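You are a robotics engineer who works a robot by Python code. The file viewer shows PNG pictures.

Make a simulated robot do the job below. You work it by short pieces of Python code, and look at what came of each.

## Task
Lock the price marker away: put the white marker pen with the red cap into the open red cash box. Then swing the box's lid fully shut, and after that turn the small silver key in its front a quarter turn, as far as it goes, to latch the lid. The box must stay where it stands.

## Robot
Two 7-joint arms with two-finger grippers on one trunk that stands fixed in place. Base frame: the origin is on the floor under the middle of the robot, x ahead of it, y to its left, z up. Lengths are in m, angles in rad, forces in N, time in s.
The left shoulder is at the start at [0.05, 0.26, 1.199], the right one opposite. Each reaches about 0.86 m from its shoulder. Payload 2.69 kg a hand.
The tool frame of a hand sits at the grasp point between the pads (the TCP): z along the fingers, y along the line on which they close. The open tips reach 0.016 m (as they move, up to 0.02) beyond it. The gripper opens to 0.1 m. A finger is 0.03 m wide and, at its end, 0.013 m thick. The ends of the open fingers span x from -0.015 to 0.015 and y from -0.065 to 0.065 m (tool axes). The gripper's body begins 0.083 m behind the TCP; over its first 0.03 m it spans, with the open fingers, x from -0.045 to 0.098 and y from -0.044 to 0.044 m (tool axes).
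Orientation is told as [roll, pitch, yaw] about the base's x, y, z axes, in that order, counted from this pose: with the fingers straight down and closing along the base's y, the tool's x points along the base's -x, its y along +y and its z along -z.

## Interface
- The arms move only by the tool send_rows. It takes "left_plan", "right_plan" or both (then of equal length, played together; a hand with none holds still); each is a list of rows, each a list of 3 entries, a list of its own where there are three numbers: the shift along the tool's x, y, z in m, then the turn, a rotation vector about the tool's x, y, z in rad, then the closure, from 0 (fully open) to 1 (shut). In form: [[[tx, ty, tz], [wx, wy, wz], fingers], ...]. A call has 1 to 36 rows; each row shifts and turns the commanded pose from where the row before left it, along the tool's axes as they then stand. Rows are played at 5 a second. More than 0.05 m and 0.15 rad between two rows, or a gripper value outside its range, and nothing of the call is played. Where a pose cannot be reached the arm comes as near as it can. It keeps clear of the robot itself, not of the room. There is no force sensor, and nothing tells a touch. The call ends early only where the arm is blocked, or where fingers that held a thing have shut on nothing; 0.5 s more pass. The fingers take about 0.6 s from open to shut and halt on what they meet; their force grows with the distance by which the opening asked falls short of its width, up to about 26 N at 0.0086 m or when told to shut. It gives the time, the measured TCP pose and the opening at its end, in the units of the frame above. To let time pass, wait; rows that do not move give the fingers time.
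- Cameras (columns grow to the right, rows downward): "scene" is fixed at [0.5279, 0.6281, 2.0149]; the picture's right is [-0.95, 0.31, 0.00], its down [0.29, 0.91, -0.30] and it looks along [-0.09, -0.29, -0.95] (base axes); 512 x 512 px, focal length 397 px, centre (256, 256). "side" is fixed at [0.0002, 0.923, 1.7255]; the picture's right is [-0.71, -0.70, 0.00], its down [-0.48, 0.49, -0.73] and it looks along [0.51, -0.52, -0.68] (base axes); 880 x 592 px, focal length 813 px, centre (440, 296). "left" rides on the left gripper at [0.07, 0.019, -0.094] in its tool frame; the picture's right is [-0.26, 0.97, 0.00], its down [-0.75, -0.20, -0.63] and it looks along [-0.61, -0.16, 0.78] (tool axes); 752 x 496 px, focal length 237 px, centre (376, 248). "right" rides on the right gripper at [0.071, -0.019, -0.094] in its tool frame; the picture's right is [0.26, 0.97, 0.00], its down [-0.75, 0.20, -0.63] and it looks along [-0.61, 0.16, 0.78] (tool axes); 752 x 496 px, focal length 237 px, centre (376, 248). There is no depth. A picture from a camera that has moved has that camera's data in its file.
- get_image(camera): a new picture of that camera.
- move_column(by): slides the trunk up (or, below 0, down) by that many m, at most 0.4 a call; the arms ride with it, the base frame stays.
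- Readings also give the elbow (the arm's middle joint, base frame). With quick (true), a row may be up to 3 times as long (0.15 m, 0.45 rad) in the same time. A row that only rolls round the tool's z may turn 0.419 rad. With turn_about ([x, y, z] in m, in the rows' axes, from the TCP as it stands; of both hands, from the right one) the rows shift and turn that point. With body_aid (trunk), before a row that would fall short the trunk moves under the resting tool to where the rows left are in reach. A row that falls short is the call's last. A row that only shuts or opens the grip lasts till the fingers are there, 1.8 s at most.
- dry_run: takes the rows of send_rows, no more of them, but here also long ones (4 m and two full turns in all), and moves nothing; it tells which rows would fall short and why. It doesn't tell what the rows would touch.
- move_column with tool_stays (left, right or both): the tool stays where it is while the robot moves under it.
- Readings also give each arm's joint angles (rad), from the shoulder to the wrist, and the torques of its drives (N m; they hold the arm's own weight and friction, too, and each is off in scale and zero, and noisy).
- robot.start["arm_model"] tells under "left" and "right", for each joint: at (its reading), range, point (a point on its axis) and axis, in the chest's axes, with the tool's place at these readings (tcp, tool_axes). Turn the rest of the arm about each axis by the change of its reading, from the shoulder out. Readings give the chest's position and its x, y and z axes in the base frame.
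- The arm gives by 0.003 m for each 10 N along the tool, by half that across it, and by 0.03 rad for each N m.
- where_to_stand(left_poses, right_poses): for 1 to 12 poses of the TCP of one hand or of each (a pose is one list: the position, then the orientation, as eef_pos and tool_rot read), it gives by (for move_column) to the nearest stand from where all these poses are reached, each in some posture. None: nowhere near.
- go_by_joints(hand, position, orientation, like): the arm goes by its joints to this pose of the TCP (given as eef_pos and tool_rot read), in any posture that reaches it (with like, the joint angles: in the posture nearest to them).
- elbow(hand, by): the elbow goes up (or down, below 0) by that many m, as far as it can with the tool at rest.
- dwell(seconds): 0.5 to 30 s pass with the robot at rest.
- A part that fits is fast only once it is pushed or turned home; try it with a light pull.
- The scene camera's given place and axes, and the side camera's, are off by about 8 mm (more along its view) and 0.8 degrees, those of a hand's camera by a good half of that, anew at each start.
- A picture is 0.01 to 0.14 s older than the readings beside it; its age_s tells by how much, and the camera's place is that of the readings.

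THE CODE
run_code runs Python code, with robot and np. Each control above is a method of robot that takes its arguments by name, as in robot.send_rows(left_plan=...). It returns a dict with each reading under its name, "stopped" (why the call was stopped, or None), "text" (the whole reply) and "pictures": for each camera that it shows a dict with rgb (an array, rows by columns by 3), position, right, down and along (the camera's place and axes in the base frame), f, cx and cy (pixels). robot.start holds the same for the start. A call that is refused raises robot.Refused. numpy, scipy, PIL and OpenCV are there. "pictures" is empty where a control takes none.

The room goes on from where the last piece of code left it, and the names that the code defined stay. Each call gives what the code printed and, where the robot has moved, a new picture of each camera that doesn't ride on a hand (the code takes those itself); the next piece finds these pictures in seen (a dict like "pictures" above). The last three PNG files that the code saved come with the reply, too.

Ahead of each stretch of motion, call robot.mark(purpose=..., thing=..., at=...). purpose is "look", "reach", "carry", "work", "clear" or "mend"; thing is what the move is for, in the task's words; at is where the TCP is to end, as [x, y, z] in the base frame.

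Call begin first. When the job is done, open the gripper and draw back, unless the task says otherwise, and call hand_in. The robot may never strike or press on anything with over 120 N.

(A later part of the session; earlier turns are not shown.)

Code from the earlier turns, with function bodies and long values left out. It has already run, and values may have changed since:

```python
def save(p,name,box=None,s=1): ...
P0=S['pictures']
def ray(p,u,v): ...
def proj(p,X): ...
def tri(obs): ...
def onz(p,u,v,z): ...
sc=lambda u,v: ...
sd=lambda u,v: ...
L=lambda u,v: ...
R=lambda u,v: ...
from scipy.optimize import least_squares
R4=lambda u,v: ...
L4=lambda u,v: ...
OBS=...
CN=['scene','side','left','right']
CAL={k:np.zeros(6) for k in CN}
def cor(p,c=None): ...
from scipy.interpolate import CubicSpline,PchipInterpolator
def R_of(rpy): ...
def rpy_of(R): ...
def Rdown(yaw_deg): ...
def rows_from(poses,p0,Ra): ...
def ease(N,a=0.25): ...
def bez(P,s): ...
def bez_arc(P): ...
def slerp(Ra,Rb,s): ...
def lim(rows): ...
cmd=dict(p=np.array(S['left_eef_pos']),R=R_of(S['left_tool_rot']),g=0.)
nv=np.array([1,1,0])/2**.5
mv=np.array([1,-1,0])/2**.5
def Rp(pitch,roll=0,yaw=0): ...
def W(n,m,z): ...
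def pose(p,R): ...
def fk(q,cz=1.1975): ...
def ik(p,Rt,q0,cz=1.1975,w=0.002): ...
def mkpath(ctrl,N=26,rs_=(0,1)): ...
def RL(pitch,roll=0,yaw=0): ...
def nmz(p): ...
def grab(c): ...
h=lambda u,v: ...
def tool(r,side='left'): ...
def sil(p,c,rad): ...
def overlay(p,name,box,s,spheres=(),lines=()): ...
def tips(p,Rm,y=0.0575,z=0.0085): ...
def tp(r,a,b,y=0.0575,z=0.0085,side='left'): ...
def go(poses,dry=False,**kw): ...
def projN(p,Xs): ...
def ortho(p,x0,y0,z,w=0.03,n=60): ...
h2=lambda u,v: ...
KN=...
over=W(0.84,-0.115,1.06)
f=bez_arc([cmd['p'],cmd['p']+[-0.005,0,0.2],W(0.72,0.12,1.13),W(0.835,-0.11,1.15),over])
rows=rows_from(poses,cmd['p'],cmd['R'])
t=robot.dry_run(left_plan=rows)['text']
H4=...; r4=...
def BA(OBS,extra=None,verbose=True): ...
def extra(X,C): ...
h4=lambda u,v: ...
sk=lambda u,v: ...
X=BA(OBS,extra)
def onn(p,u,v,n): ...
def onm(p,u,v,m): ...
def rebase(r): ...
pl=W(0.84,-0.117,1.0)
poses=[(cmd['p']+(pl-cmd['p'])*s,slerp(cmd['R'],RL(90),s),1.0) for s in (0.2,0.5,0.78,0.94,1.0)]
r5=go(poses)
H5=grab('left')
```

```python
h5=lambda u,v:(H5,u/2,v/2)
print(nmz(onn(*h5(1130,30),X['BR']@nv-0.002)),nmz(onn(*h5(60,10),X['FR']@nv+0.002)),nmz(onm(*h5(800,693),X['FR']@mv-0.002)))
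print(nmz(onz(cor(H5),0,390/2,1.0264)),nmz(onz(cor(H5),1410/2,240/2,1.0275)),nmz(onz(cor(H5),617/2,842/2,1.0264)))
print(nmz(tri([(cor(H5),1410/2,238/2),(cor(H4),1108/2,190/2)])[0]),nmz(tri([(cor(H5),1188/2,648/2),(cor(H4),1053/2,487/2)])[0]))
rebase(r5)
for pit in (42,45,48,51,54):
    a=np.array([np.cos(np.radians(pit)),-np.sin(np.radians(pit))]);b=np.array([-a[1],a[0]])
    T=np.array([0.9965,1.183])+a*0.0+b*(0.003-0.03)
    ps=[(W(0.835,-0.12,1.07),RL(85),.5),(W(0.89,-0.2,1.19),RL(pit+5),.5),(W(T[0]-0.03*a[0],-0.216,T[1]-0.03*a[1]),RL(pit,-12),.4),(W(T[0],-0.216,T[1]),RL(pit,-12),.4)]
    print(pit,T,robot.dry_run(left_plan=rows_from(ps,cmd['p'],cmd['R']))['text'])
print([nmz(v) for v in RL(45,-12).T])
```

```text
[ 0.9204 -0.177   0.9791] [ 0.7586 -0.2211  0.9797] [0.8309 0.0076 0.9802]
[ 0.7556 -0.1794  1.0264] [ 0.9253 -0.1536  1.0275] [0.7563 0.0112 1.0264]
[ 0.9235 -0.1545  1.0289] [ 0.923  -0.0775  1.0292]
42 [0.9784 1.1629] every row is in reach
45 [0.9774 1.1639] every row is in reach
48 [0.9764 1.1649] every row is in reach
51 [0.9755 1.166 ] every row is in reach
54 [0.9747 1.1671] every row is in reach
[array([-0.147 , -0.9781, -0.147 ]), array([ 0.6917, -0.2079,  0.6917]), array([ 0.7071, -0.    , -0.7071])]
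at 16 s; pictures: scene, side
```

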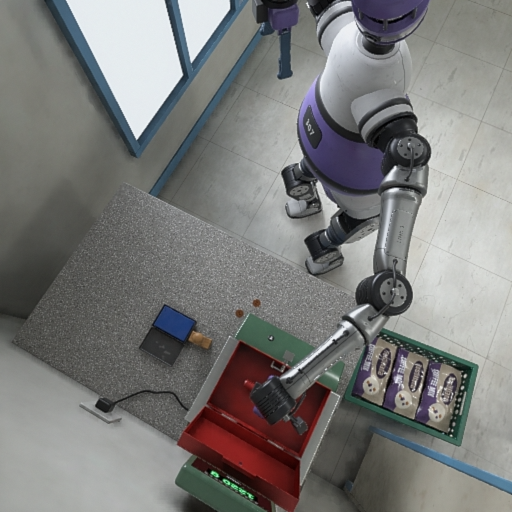

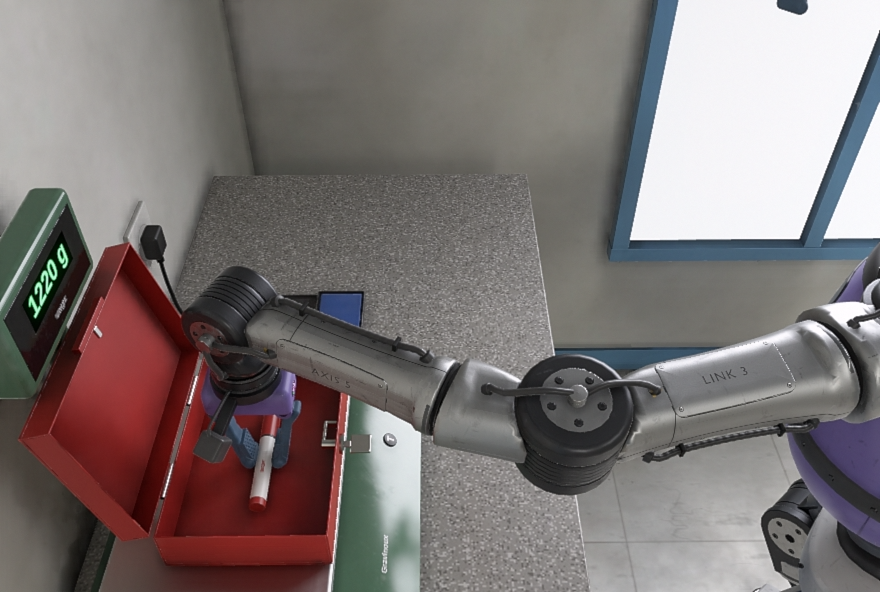

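```python
PIT=47
a=np.array([np.cos(np.radians(PIT)),-np.sin(np.radians(PIT))]);b=np.array([-a[1],a[0]])
T=np.array([0.9965,1.183])+b*(0.005-0.026)
Tp=T-0.042*a;preh=W(Tp[0],-0.216,Tp[1])
f=bez_arc([cmd['p'],cmd['p']+[0,0,0.13],W(0.86,-0.2,Tp[1]+0.005),preh])
poses=[(f(s),slerp(cmd['R'],RL(PIT,-12),np.clip((s-0.08)/0.8,0,1)),0.62-0.14*np.clip((s-0.2)/0.5,0,1)) for s in ease(14,0.22)]
for p,Rm,g in poses: print(nmz(p),nmz(p+Rm@[0,0.0075+0.05*(1-g),0.012]),nmz(p+Rm@[0,-0.0075-0.05*(1-g),0.012]))
t=robot.dry_run(left_plan=rows_from(poses,cmd['p'],cmd['R']))['text'];print(t)
if t.startswith('every'):
    robot.mark(purpose="clear",thing="white marker pen in the cash box",at=cmd['p'].tolist())
    go([(cmd['p'],cmd['R'],0.62)])
    robot.mark(purpose="reach",thing="the box's lid",at=W(T[0],-0.216,T[1]).tolist())
    r6=go(poses)
    H6=grab('left');S6=grab('side')
    save(H6,'a.png',None,2)
    overlay(S6,'b.png',(0,340,200,520),6,tips(*tool(r6),y=0.0335,z=0.012))
```

```text
[ 0.8388 -0.1183  1.006 ] [ 0.8654 -0.1184  0.9942] [ 0.8124 -0.1182  0.9939]
[ 0.839  -0.1188  1.0193] [ 0.8655 -0.1189  1.0074] [ 0.8125 -0.1187  1.0071]
[ 0.8396 -0.121   1.0422] [ 0.8668 -0.1214  1.0319] [ 0.8139 -0.1204  1.0286]
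[ 0.8412 -0.1255  1.0673] [ 0.8696 -0.1265  1.0593] [ 0.8164 -0.1243  1.0515]
[ 0.844  -0.1323  1.0917] [ 0.8742 -0.1339  1.0863] [ 0.8194 -0.1303  1.0736]
[ 0.8484 -0.1413  1.1151] [ 0.88   -0.1437  1.1127] [ 0.8242 -0.1385  1.0947]
[ 0.8549 -0.1524  1.1371] [ 0.8877 -0.1556  1.1378] [ 0.8313 -0.1487  1.1144]
[ 0.8641 -0.1651  1.1572] [ 0.8977 -0.1692  1.1611] [ 0.8415 -0.1606  1.132 ]
[ 0.8768 -0.1789  1.1744] [ 0.9109 -0.184   1.1817] [ 0.8554 -0.1735  1.1468]
[ 0.8936 -0.1926  1.1878] [ 0.9271 -0.1985  1.198 ] [ 0.8745 -0.1864  1.1584]
[ 0.9145 -0.2044  1.1962] [ 0.9469 -0.2111  1.2092] [ 0.898  -0.1976  1.1654]
[ 0.9359 -0.2122  1.1994] [ 0.968  -0.2192  1.213 ] [ 0.9201 -0.2053  1.1683]
[ 0.9487 -0.2153  1.1996] [ 0.9809 -0.2223  1.2131] [ 0.933  -0.2083  1.1684]
[ 0.9525 -0.216   1.1994] [ 0.9846 -0.223   1.213 ] [ 0.9367 -0.209   1.1683]
every row is in reach
(np.float64(0.0), np.float64(0.0), 1)
stopped None
clock: 16.5
left_eef_pos: [0.5096, 0.6768, 1.0022]
left_tool_rot: [0.001, 0.008, -0.783]
left_finger_gap: 0.0386
left_joint angles: [1.452, 1.084, -1.281, 0.733, 1.388, -1.655, -1.147]
left_joint torques: [13.97, 1.9, 5.08, 1.95, -0.02, 0.14, -0.02]
left_elbow: [0.2204, 0.5445, 1.184]
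left joints allow a turn about the tool's z of: [1.745, -4.189]
trunk travel left (down, up): [-0.257, 0.066]
chest position: [0.0007, 0.0001, 1.1995]
err [0.0001 0.     0.    ] [ 0.0021  0.0078 -0.001 ] nmz [ 0.8389 -0.1182  1.0022]
(np.float64(0.02549486479807734), np.float64(0.08659087103690188), 14)
stopped None
clock: 19.7
left_eef_pos: [0.523, 0.8238, 1.1992]
left_tool_rot: [0.737, -0.137, -0.635]
left_finger_gap: 0.0525
left_joint angles: [1.73, 1.222, -1.168, 0.777, 1.004, -1.264, -1.108]
left_joint torques: [11.41, -3.16, 4.88, 3.74, -0.27, 0.92, 0.0]
left_elbow: [0.1753, 0.5632, 1.227]
left joints allow a turn about the tool's z of: [1.92, -4.189]
trunk travel left (down, up): [-0.257, 0.066]
chest position: [0.0009, 0.0004, 1.1987]
err [ 0.0022 -0.0025 -0.0002] [ 0.0011  0.0057 -0.0042] nmz [ 0.9523 -0.2127  1.1992]
at 20 s; pictures: scene, side, a.png, b.png
```

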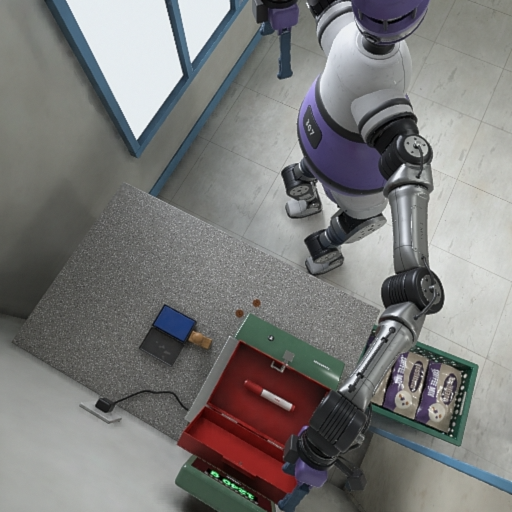

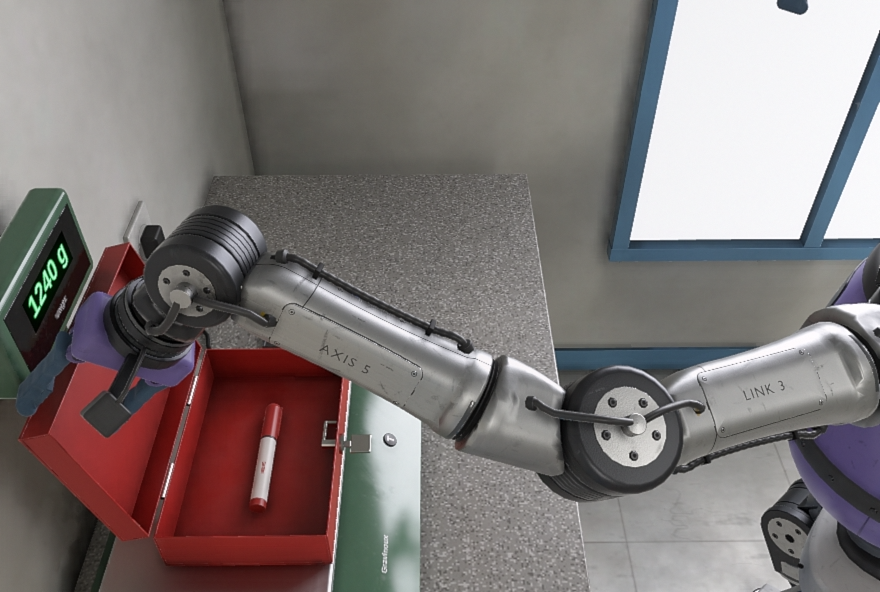

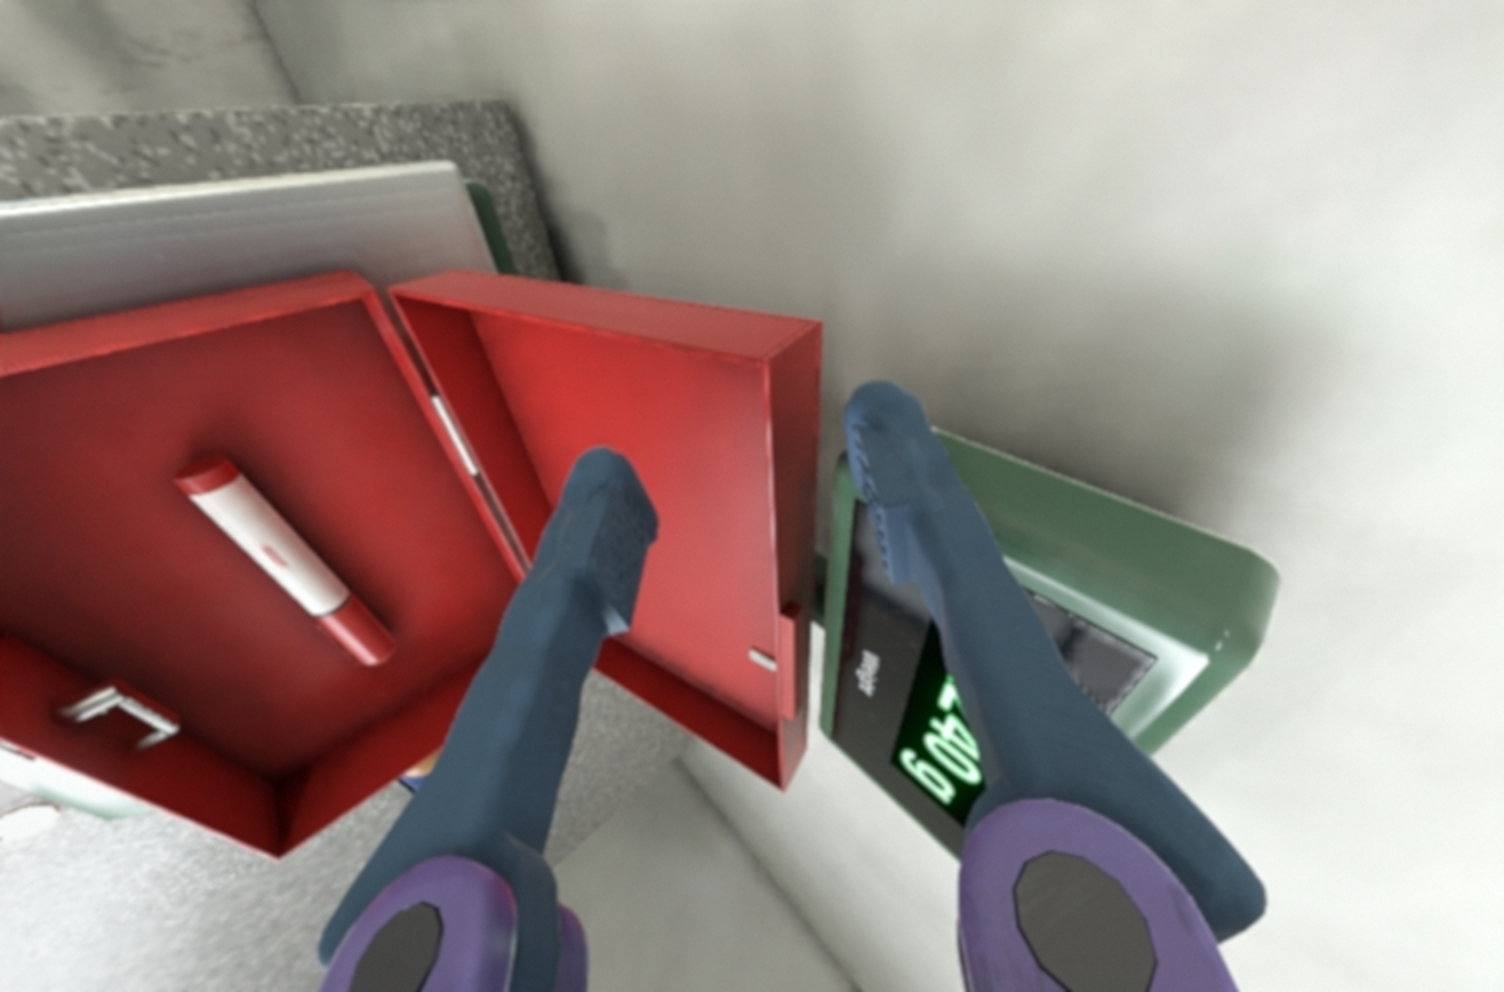

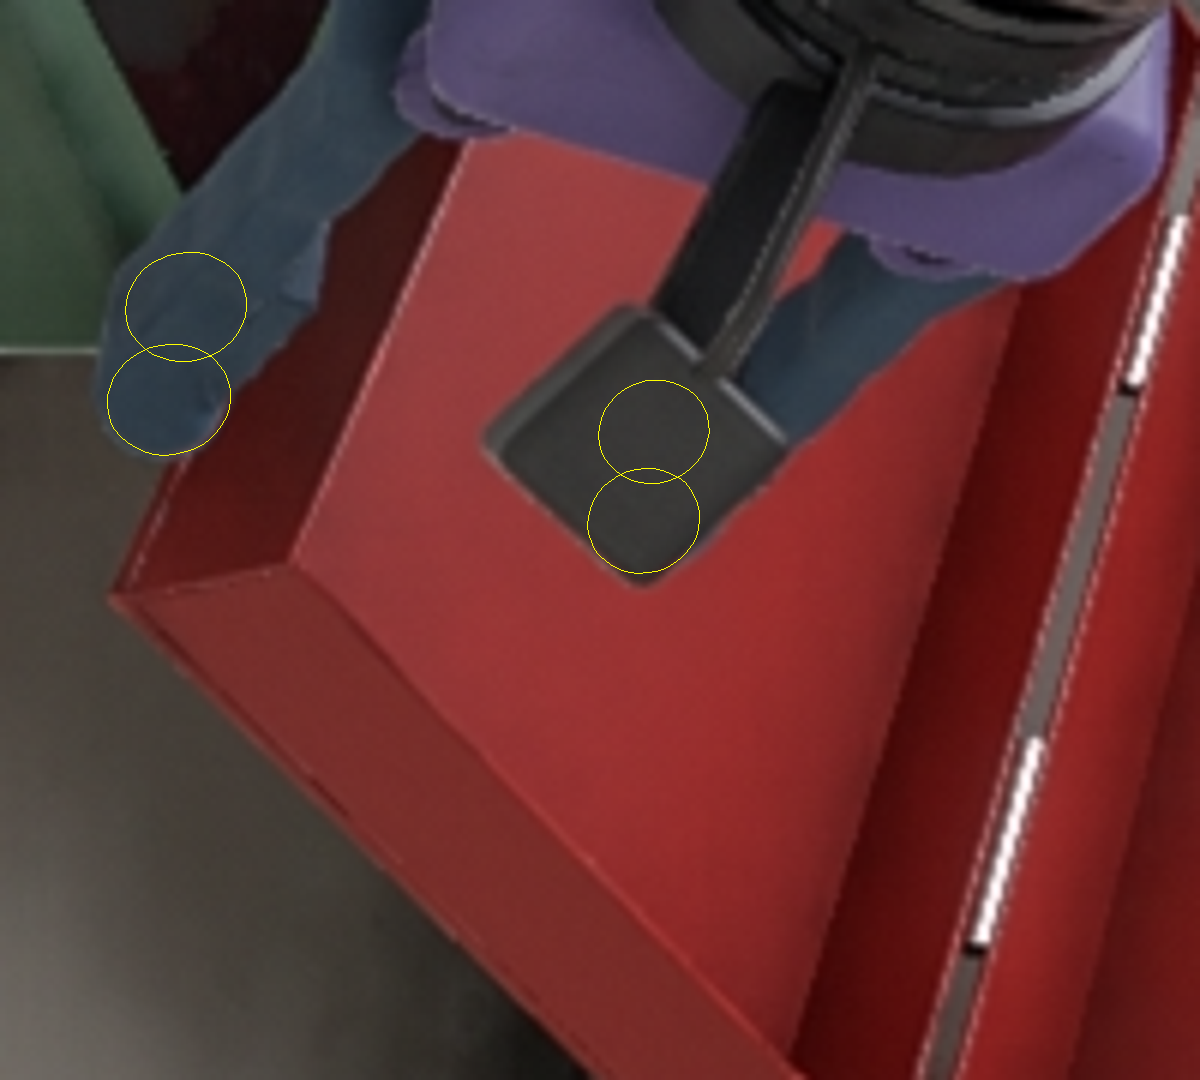

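```python
h6=lambda u,v:(H6,u/2,v/2)
s6=lambda u,v:(S6,u/6,340+v/6)
OBS.pop('flBR')
OBS['lidL']=[sc(714,993),s6(294,563),R4(1188,688),h6(767,362)]
OBS['lidLtop']=[s6(108,599),h6(823,322)]
OBS['lidR'].append(h6(784,792));OBS['lidRtop'].append(h6(807,748));OBS['BL'].append(h6(375,289));OBS['FR']+=[h6(277,859),h5(617,842)]
OBS['dispBL'].append(h6(856,499));OBS['dispTL'].append(h6(1157,657));OBS['dispBR'].append(h6(835,733));OBS['hinge2'].append(h6(475,473));OBS['catch'].append(h6(763,660))
OBS['hinge3']=[s6(978,947),h6(435,396),sc(652,797)]
KN+=[(S6,tp(r6,1,1,0.0338,0.012),160/6,340+406/6,1.0)]
X=BA(OBS,extra)
print(nmz(onn(*h6(1000,560),0.993)),nmz(onz(cor(H6),932/2,428/2,1.193)),'wall',nmz(onz(cor(H6),515/2,103/2,0.869)))
```

```text
scene [ 0.0022 -0.0019 -0.0114 -0.0072 -0.0101 -0.0121]
side [ 0.0026 -0.0046 -0.0041  0.0015  0.003   0.0043]
left [ 0.0008 -0.0032  0.0126  0.0057  0.002   0.0003]
right [-0.003  -0.0006 -0.0041 -0.0008 -0.0015 -0.0025]
FR [0.7564 0.0097 1.0267] [0.6, 0.4, 0.4, 1.1, 0.8, 0.3]
FL [ 0.7563 -0.2364  1.0264] [0.2, 0.8, 0.4, 0.5]
BR [0.9221 0.0096 1.0266] [0.4, 0.9, 0.3, 0.2, 1.0]
BL [ 0.9223 -0.2373  1.0267] [1.1, 0.1, 0.4, 0.7, 1.7]
FLb [ 0.7563 -0.2375  0.976 ] [0.2, 0.2, 0.4]
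lidR [0.9712 0.01   1.1909] [0.5, 0.8, 1.6, 1.2, 0.6]
lidL [ 0.9696 -0.2372  1.1902] [0.8, 0.5, 0.4, 2.1]
lidRtop [0.9966 0.0106 1.1834] [0.3, 0.2, 0.6]
key [ 0.7327 -0.1136  1.0078] [0.1, 0.1, 0.3]
cap [0.7131 0.3144 0.8805] [0.2, 1.1, 0.4, 0.4, 1.0]
end [0.6537 0.1918 0.879 ] [0.4, 1.0, 0.3, 0.7, 1.7, 2.3]
coin [0.6297 0.0316 0.8703] [0.1, 0.2, 0.3, 0.3]
coin2 [0.6797 0.0617 0.8703] [0.1, 0.2, 0.2]
btn [ 0.706  -0.0533  0.9344] [0.1, 0.3, 0.2, 0.1]
tabcorner [0.4804 0.5945 0.8683] [0.3, 0.5, 0.8, 0.4]
pad1 [0.7601 0.2657 0.8806] [0.1, 0.7, 1.1, 1.4, 1.4]
pad2 [0.9006 0.2647 0.8761] [0.8, 0.9, 0.2, 0.1, 0.9, 1.5]
platFL [ 0.7566 -0.2717  0.9711] [0.4, 0.4, 0.1]
platFR [0.756  0.0442 0.971 ] [0.3, 0.1, 0.3]
catch [ 0.9683 -0.1129  1.1832] [0.3, 0.4, 0.4, 0.7]
lipR [ 0.972  -0.0778  1.1951] [0.3, 0.3, 0.2]
lipL [ 0.9749 -0.1482  1.1946] [0.7, 0.5, 0.5]
dispBR [ 0.9945 -0.0379  1.2018] [2.3, 1.1, 0.2, 1.9]
dispTR [ 0.9939 -0.0374  1.2755] [0.4, 0.3]
dispBL [ 0.9932 -0.1904  1.202 ] [0.5, 0.3, 0.6]
dispTL [ 0.9934 -0.1901  1.2765] [0.5, 0.2, 1.6]
pad3 [0.8984 0.1585 0.8756] [0.1, 0.3]
pad4 [0.7595 0.1593 0.8819] [0.6, 1.3, 0.4]
band [0.692  0.2708 0.8822] [0.3, 0.6, 1.3, 0.3]
hinge1 [ 0.9244 -0.0742  1.0268] [0.2, 1.0, 0.3]
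hinge2 [ 0.9238 -0.1536  1.0304] [0.2, 2.8, 0.9, 1.1]
hinge0 [ 0.9241 -0.0333  1.029 ] [0.4, 1.6, 0.8]
keyL [ 0.7218 -0.1253  1.0074] [0.7, 1.3, 0.6, 0.4]
keyR [ 0.7216 -0.1015  1.0075] [0.0, 1.0, 0.6, 0.3]
lidLtop [ 0.9985 -0.2369  1.1822] [0.4, 1.5]
hinge3 [ 0.9245 -0.1933  1.0275] [0.3, 0.9, 0.6]
[ 0.993  -0.1953  1.2439] [ 1.0528 -0.1845  1.193 ] wall [ 1.0609 -0.2955  0.869 ]
at 20 s; pictures: none, as the robot has not moved
```

```python
HG=np.array([0.9242,1.028]);LR=0.1688;LT=0.029;TH0=105.7
def lidpt(th,r,t):
    th=np.radians(th);return HG+r*np.array([-np.cos(th),np.sin(th)])+t*np.array([np.sin(th),np.cos(th)])
print(lidpt(TH0,LR,0),lidpt(TH0,LR,LT),lidpt(0,LR,0))
fpit=PchipInterpolator([0,8,20,45,75,90,TH0],[3,5,14,32,46,49,47])
fgap=lambda th:np.interp(th,[80,TH0],[0.036,0.0525])
froll=lambda th:np.interp(th,[78,TH0-4],[0,-12])
def lidpose(th,c=0.0,e=0.004):
    pit=float(fpit(th));g=fgap(th);ro=froll(th)
    a=np.array([np.cos(np.radians(pit)),-np.sin(np.radians(pit))]);b=np.array([-a[1],a[0]])
    sr=abs(np.sin(np.radians(ro)))
    T=lidpt(th,LR,LT)+a*e+b*(c+0.0095*sr-g/2*np.cos(np.radians(ro)))
    return (W(T[0],-0.210-0.034*sr,T[1]),RL(pit,ro),1-g/0.1)
rebase(r6)
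hk=lidpose(TH0,0.0035,0.003)
app=[(cmd['p']+(hk[0]-cmd['p'])*s+mv*((hk[0]-cmd['p'])@mv)*(min(1,2.5*s)-s),slerp(cmd['R'],hk[1],s),0.48) for s in (0.2,0.55,0.85,1.0)]
pull=[lidpose(th,c) for th,c in [(105.2,0.0005),(103.5,0),(100.5,0),(96.5,0),(92,0),(87,0),(82,0),(77,0),(72,0),(67,0),(62,0),(58,0),(56,0)]]
rest=[lidpose(th) for th in np.linspace(52,8,10)]
for p,Rm,g in app+pull+rest: print(nmz(p),nmz(p+Rm@[0,0.0075+0.05*(1-g),0.012]),nmz(p+Rm@[0,-0.0075-0.05*(1-g),0.012]),round(g,2))
go(app+pull+rest+[(W(0.70,-0.21,1.05),RL(0),0.64),(W(0.68,-0.113,1.008),RL(0),0.64),(W(0.725,-0.113,1.008),RL(0),0.64),(W(0.725,-0.113,1.008),RL(0,-95),0.64)],dry=True)
```

```text
[0.9699 1.1905] [0.9978 1.1827] [0.7554 1.028 ]
[ 0.9589 -0.2149  1.1927] [ 0.9911 -0.2217  1.2062] [ 0.943  -0.2081  1.1616] 0.48
[ 0.9703 -0.2171  1.1813] [ 1.0025 -0.2239  1.1949] [ 0.9545 -0.2102  1.1502] 0.48
[ 0.9802 -0.2171  1.1716] [ 1.0123 -0.224   1.1851] [ 0.9644 -0.2101  1.1404] 0.48
[ 0.9851 -0.2171  1.1667] [ 1.0172 -0.224   1.1803] [ 0.9693 -0.2101  1.1356] 0.48
[ 0.9823 -0.2171  1.1647] [ 1.0145 -0.2241  1.1782] [ 0.9663 -0.2101  1.1335] 0.48
[ 0.9775 -0.2171  1.1669] [ 1.0095 -0.2239  1.1798] [ 0.9617 -0.2102  1.1362] 0.49
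[ 0.9696 -0.2167  1.1709] [ 1.001  -0.2231  1.1829] [ 0.9541 -0.2104  1.141 ] 0.51
[ 0.9586 -0.2155  1.1753] [ 0.9894 -0.2205  1.1863] [ 0.9437 -0.2105  1.1462] 0.53
[ 0.9462 -0.2142  1.1792] [ 0.9761 -0.2178  1.1893] [ 0.9321 -0.2106  1.151 ] 0.56
[ 0.9323 -0.2127  1.1823] [ 0.9611 -0.2149  1.1915] [ 0.9194 -0.2105  1.155 ] 0.6
[ 0.9185 -0.2112  1.184 ] [ 0.946  -0.2121  1.1926] [ 0.9072 -0.2103  1.1575] 0.63
[ 0.9042 -0.21    1.1837] [ 0.9309 -0.21    1.1925] [ 0.8939 -0.21    1.1575] 0.64
[ 0.8897 -0.21    1.182 ] [ 0.9162 -0.21    1.1915] [ 0.8801 -0.21    1.1555] 0.64
[ 0.8755 -0.21    1.1789] [ 0.9017 -0.21    1.1892] [ 0.8668 -0.21    1.1521] 0.64
[ 0.8617 -0.21    1.1745] [ 0.8875 -0.21    1.1858] [ 0.854  -0.21    1.1474] 0.64
[ 0.8511 -0.21    1.17  ] [ 0.8765 -0.21    1.1822] [ 0.8443 -0.21    1.1427] 0.64
[ 0.8459 -0.21    1.1675] [ 0.8711 -0.21    1.1802] [ 0.8396 -0.21    1.1401] 0.64
[ 0.8358 -0.21    1.1619] [ 0.8605 -0.21    1.1756] [ 0.8306 -0.21    1.1343] 0.64
[ 0.8241 -0.21    1.1542] [ 0.8481 -0.21    1.1689] [ 0.8201 -0.21    1.1263] 0.64
[ 0.813  -0.21    1.1454] [ 0.8363 -0.21    1.1613] [ 0.8105 -0.21    1.1173] 0.64
[ 0.8029 -0.21    1.1356] [ 0.8252 -0.21    1.1528] [ 0.802  -0.21    1.1074] 0.64
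[ 0.7938 -0.21    1.1249] [ 0.815  -0.21    1.1435] [ 0.7947 -0.21    1.0968] 0.64
[ 0.7856 -0.21    1.1135] [ 0.8056 -0.21    1.1335] [ 0.7883 -0.21    1.0855] 0.64
[ 0.7785 -0.21    1.1014] [ 0.7971 -0.21    1.1226] [ 0.783  -0.21    1.0736] 0.64
[ 0.7724 -0.21    1.0887] [ 0.7895 -0.21    1.1111] [ 0.7787 -0.21    1.0613] 0.64
[ 0.7676 -0.21    1.0755] [ 0.783  -0.21    1.0991] [ 0.7759 -0.21    1.0486] 0.64
[ 0.7635 -0.21    1.0619] [ 0.7777 -0.21    1.0863] [ 0.7732 -0.21    1.0355] 0.64
(np.float64(0.10757787876696576), np.float64(1.6580627893946127), 31)
every row is in reach
at 20 s; pictures: scene, side
```

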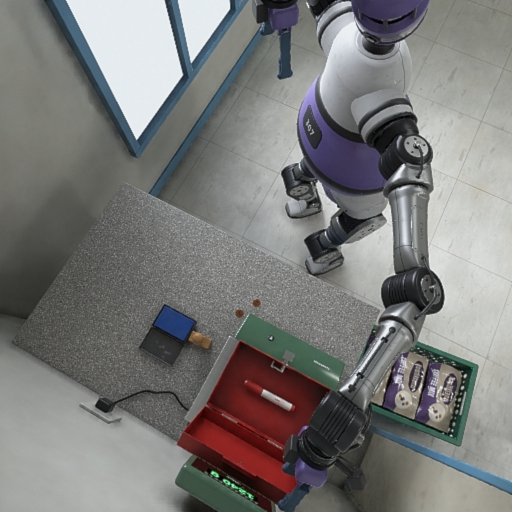

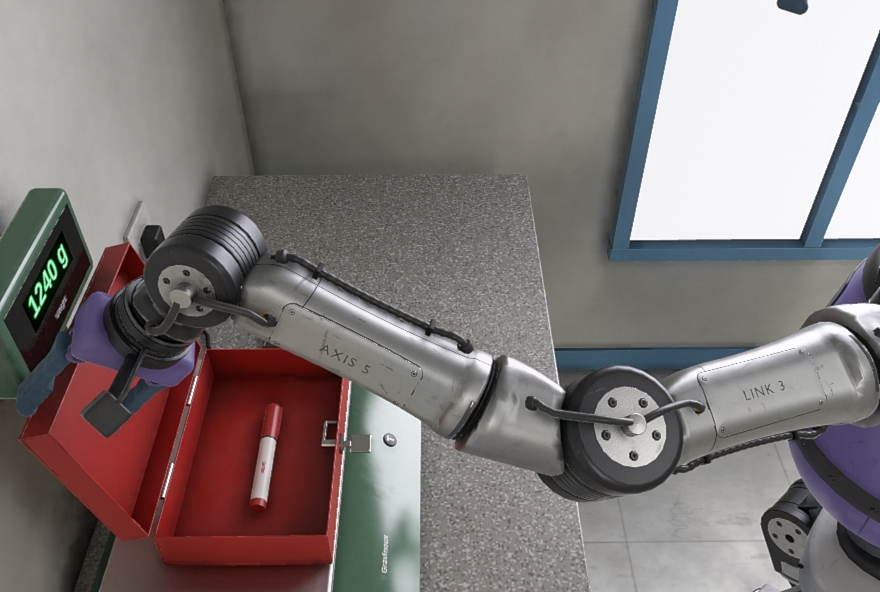

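```python
robot.mark(purpose="reach",thing="the box's lid",at=hk[0].tolist())
r7=go(app)
H7=grab('left');S7=grab('side')
save(H7,'a.png',(150,80,650,420),3)
overlay(S7,'b.png',(0,340,200,520),5,tips(*tool(r7),y=0.0335,z=0.012))
```

```text
(np.float64(0.016296386007334233), np.float64(0.002504893685908904), 4)
stopped None
clock: 21.1
left_eef_pos: [0.5432, 0.8514, 1.1663]
left_tool_rot: [0.74, -0.145, -0.627]
left_finger_gap: 0.0525
left_joint angles: [1.716, 1.093, -1.15, 0.471, 1.019, -1.124, -1.243]
left_joint torques: [12.22, -2.49, 3.44, 4.66, -0.07, 0.8, 0.05]
left_elbow: [0.2136, 0.5436, 1.2343]
left joints allow a turn about the tool's z of: [1.745, -4.189]
trunk travel left (down, up): [-0.257, 0.066]
chest position: [0.0011, 0.0003, 1.1987]
err [ 0.0001  0.0014 -0.0004] [-0.0012 -0.0025  0.0043] nmz [ 0.9861 -0.2179  1.1663]
at 21 s; pictures: scene, side, a.png, b.png
```

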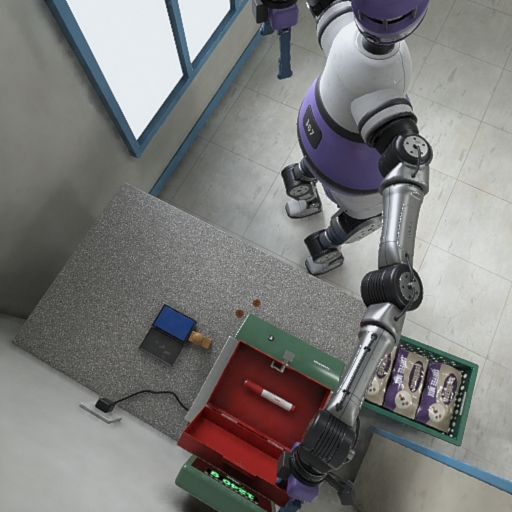

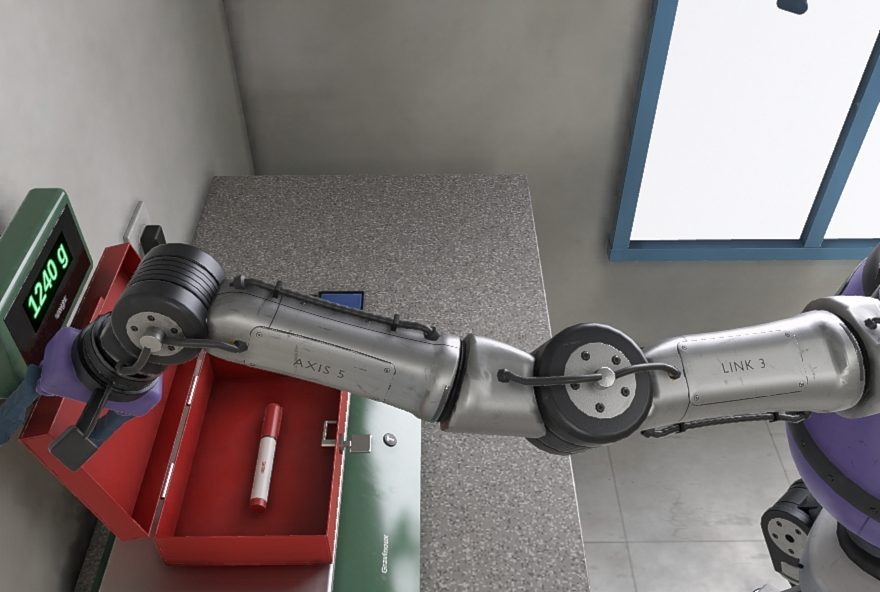

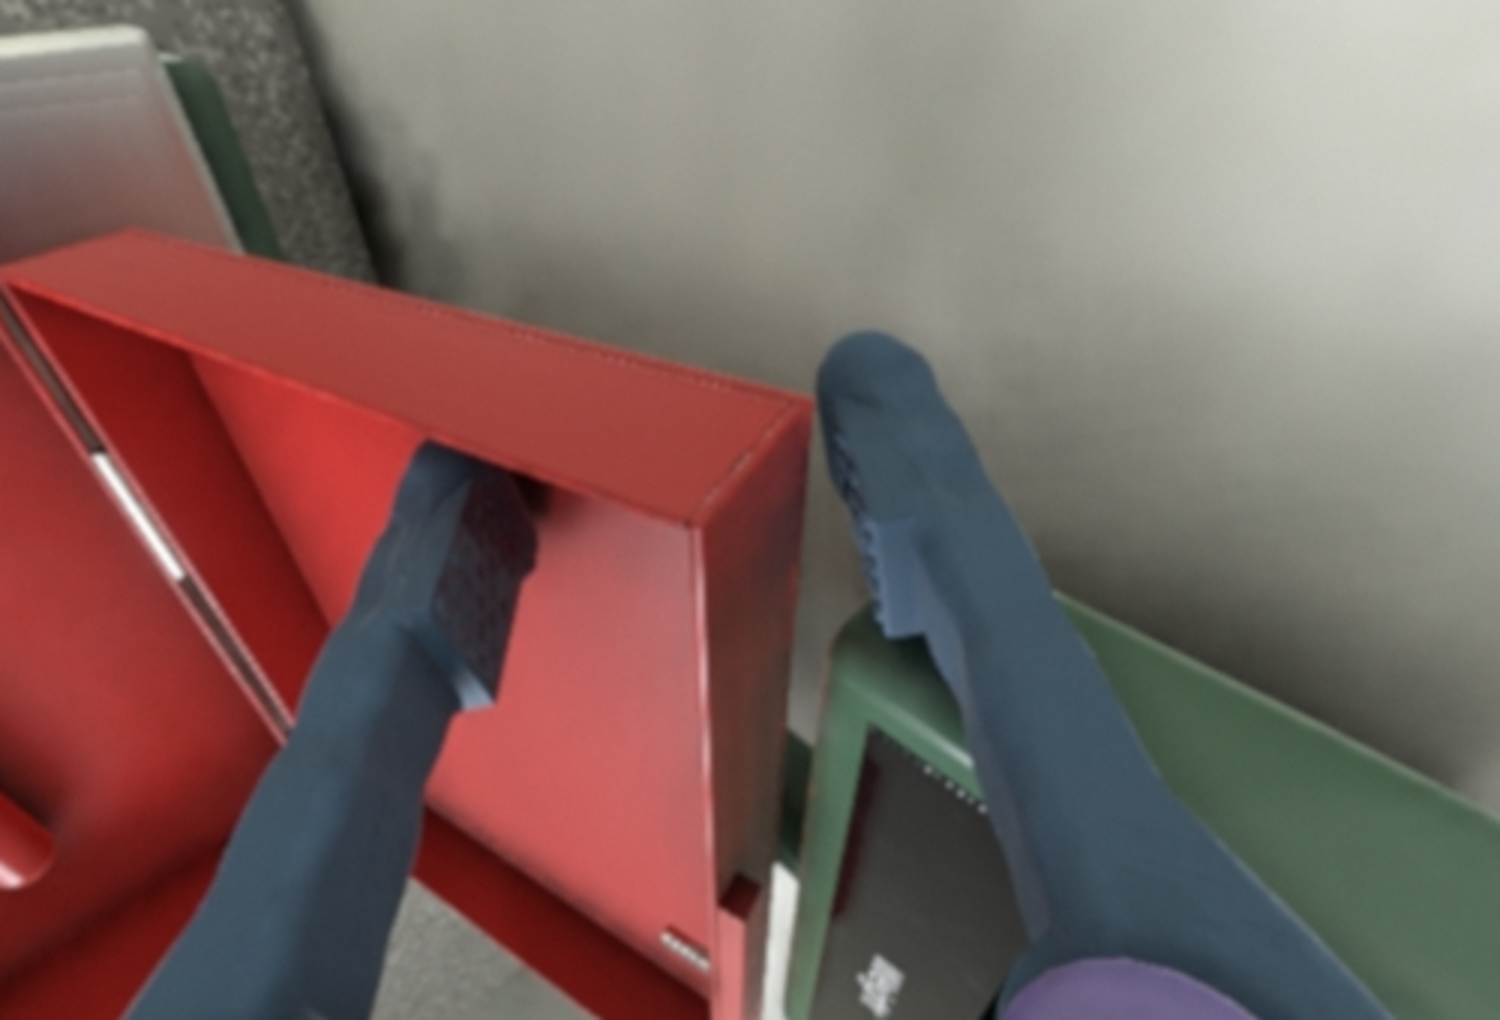

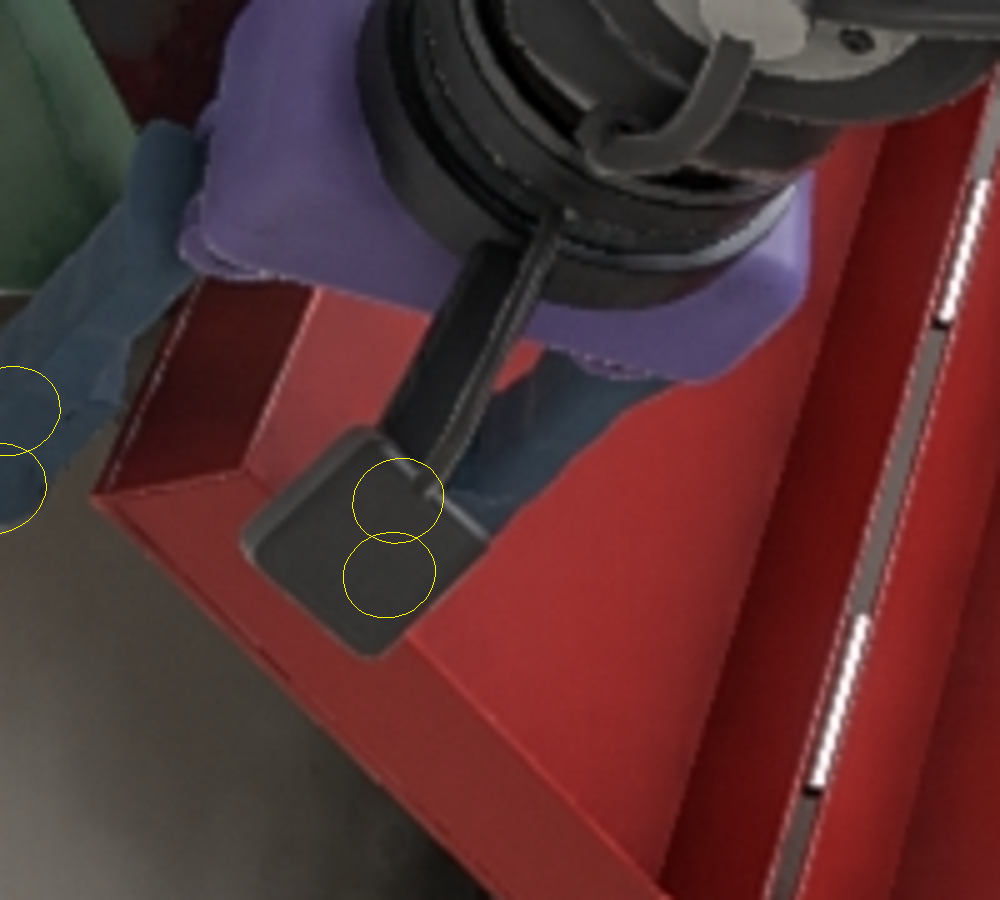

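```python
rebase(r7)
pull=[lidpose(th,c) for th,c in [(105.2,0.0005),(103.5,-0.0005),(100.5,-0.0005),(96.5,0),(92,0),(87,0),(82,0),(77,0),(72,0),(66,0),(60,0),(54,0),(48,0),(42,0),(36,0),(31,0),(28,0)]]
robot.mark(purpose="work",thing="swing the box's lid shut",at=W(0.745,-0.21,1.06).tolist())
r8=go(pull)
H8=grab('left');S8=grab('side')
save(H8,'a.png',None,2)
overlay(S8,'b.png',(120,300,450,592),3.5,tips(*tool(r8),y=0.0255,z=0.012))
```

```text
(np.float64(0.01740483310864874), np.float64(0.07132437021368583), 17)
stopped None
clock: 25.0
left_eef_pos: [0.4077, 0.7055, 1.1148]
left_tool_rot: [1.221, -0.001, -0.791]
left_finger_gap: 0.0352
left_joint angles: [1.529, 1.937, -1.585, 2.016, 0.401, -0.888, -0.225]
left_joint torques: [2.71, 0.19, 9.36, -0.11, -0.94, 0.22, -0.07]
left_elbow: [-0.0459, 0.5751, 1.2017]
left joints allow a turn about the tool's z of: [4.363, -4.014]
trunk travel left (down, up): [-0.257, 0.066]
chest position: [0.0011, 0.0006, 1.1982]
err [0.0002 0.001  0.0002] [-0.0002 -0.0012 -0.0056] nmz [ 0.7872 -0.2106  1.1148]
at 25 s; pictures: scene, side, a.png, b.png
```

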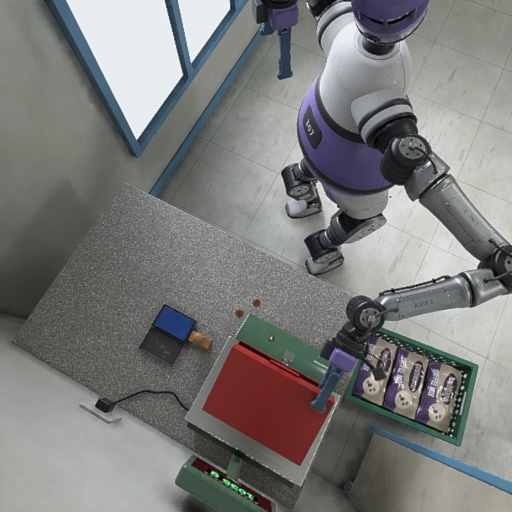

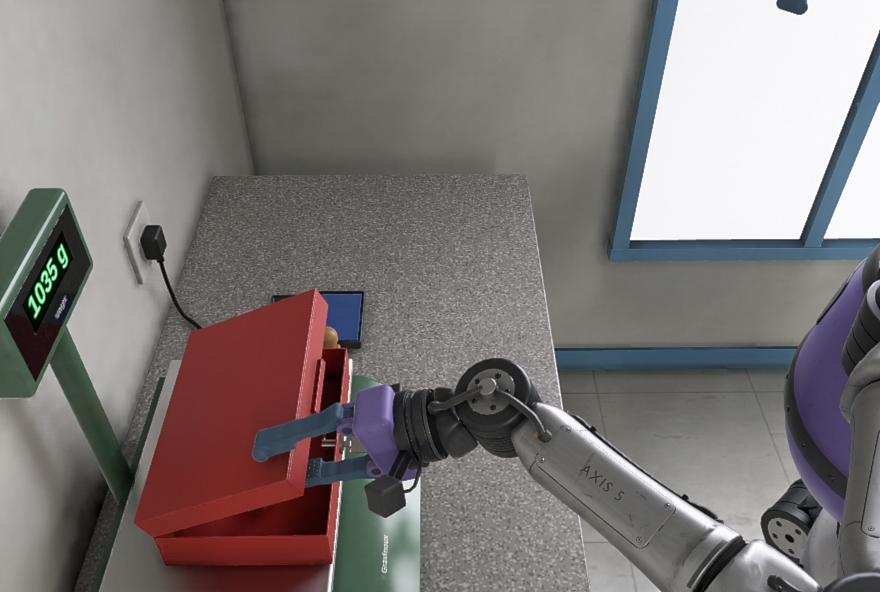

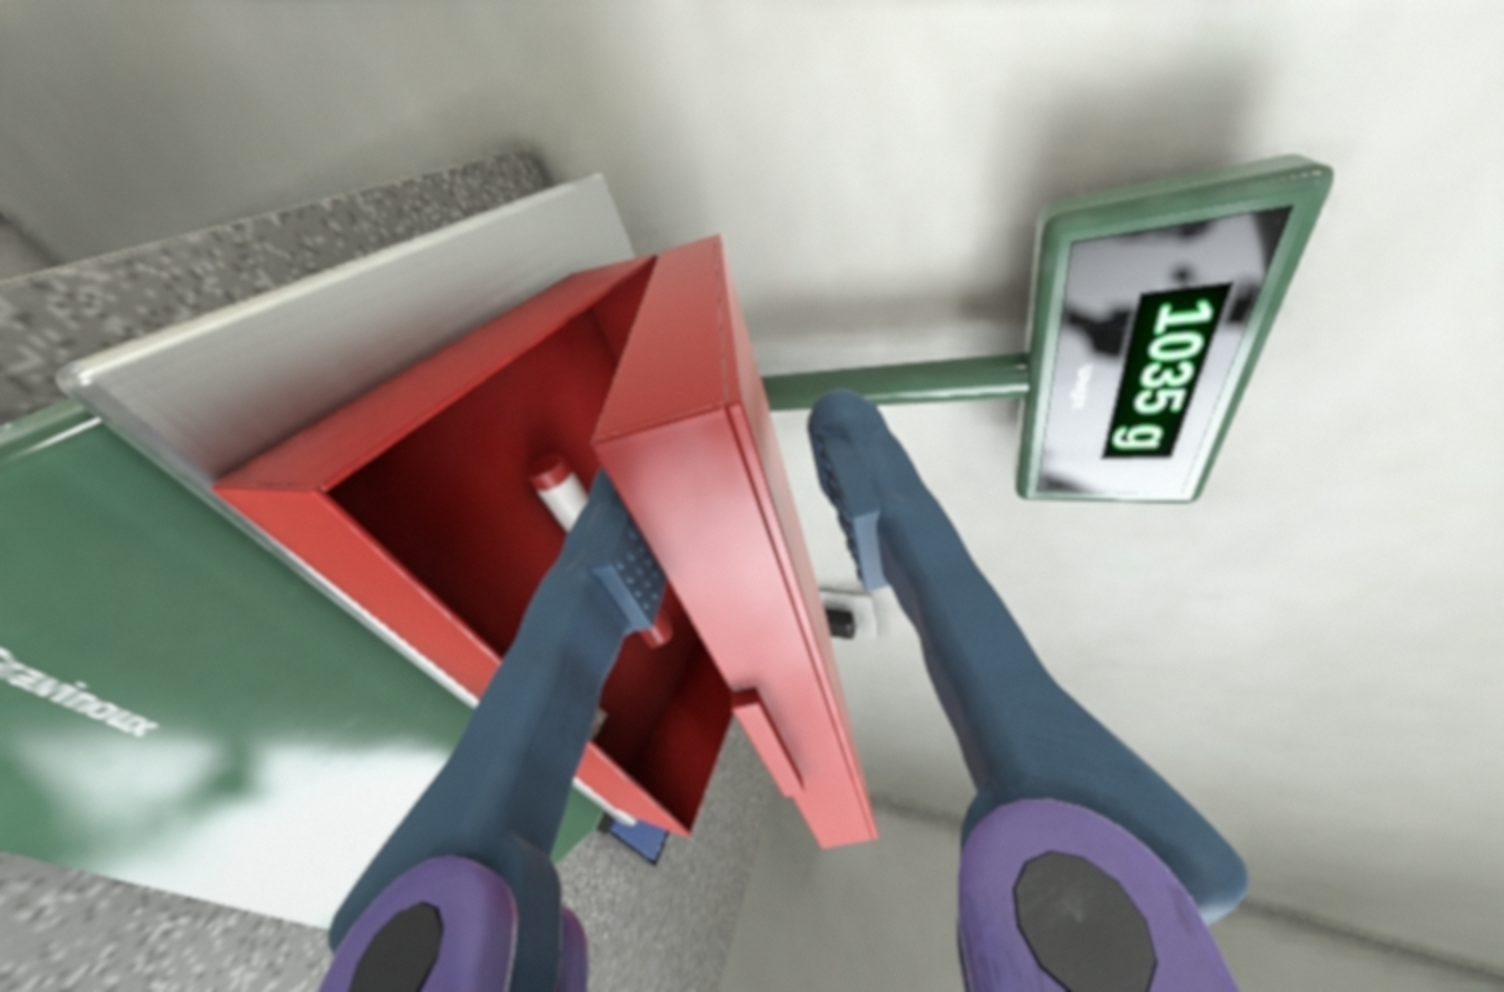

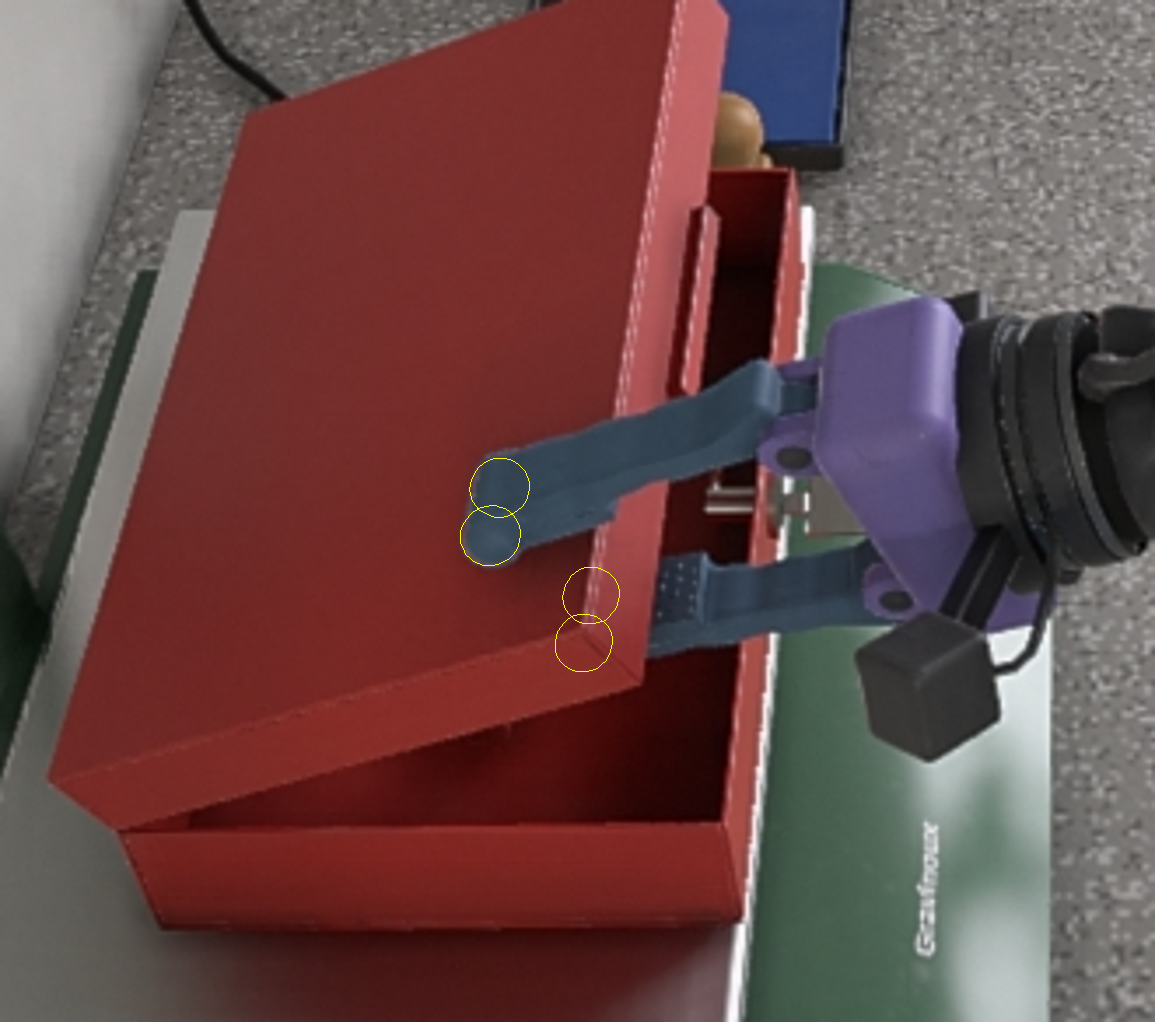

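```python
rebase(r8)
print(nmz(onz(cor(H8),322/2,491/2,1.0266)),nmz(onz(cor(H8),691/2,837/2,1.0266)))
def lowpose(n,z,pit,g,m=-0.2105):
    Rm=RL(pit);return (W(n,m,z)-Rm@np.array([0,-0.0075-g/2,0.012]),Rm,1-g/0.1)
low=[lowpose(*x) for x in [(0.787,1.082,20.5,.039),(0.7815,1.073,21,.044),(0.7755,1.063,22,.048),(0.769,1.053,22,.048),(0.763,1.045,22,.048),(0.758,1.040,22,.048),(0.754,1.0372,22,.048),(0.7505,1.0355,22,.048),(0.7475,1.0335,22,.048),(0.744,1.0315,22,.048),(0.738,1.030,22,.048)]]
robot.mark(purpose="work",thing="swing the box's lid shut",at=low[-1][0].tolist())
r9=go(low)
H9=grab('left');S9=grab('side')
save(H9,'a.png',None,2)
overlay(S9,'b.png',(120,300,450,592),3.5,tips(*tool(r9),y=0.0315,z=0.012))
```

```text
[ 0.758  -0.2379  1.0266] [0.7573 0.0083 1.0266]
(np.float64(0.011926860441876524), np.float64(0.017453292519943264), 11)
stopped None
clock: 27.6
left_eef_pos: [0.3731, 0.671, 1.0641]
left_tool_rot: [1.186, -0.002, -0.781]
left_finger_gap: 0.0482
left_joint angles: [1.534, 2.018, -1.745, 2.171, 0.239, -0.932, -0.058]
left_joint torques: [0.58, 0.55, 7.77, 1.07, -0.79, 0.26, -0.01]
left_elbow: [-0.0742, 0.5653, 1.1984]
left joints allow a turn about the tool's z of: [4.538, -4.189]
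trunk travel left (down, up): [-0.257, 0.066]
chest position: [0.0009, 0.0004, 1.1989]
err [-0.0004 -0.0002  0.0004] [-0.002  -0.0008  0.0044] nmz [ 0.7383 -0.2106  1.0641]
at 28 s; pictures: scene, side, a.png, b.png
```

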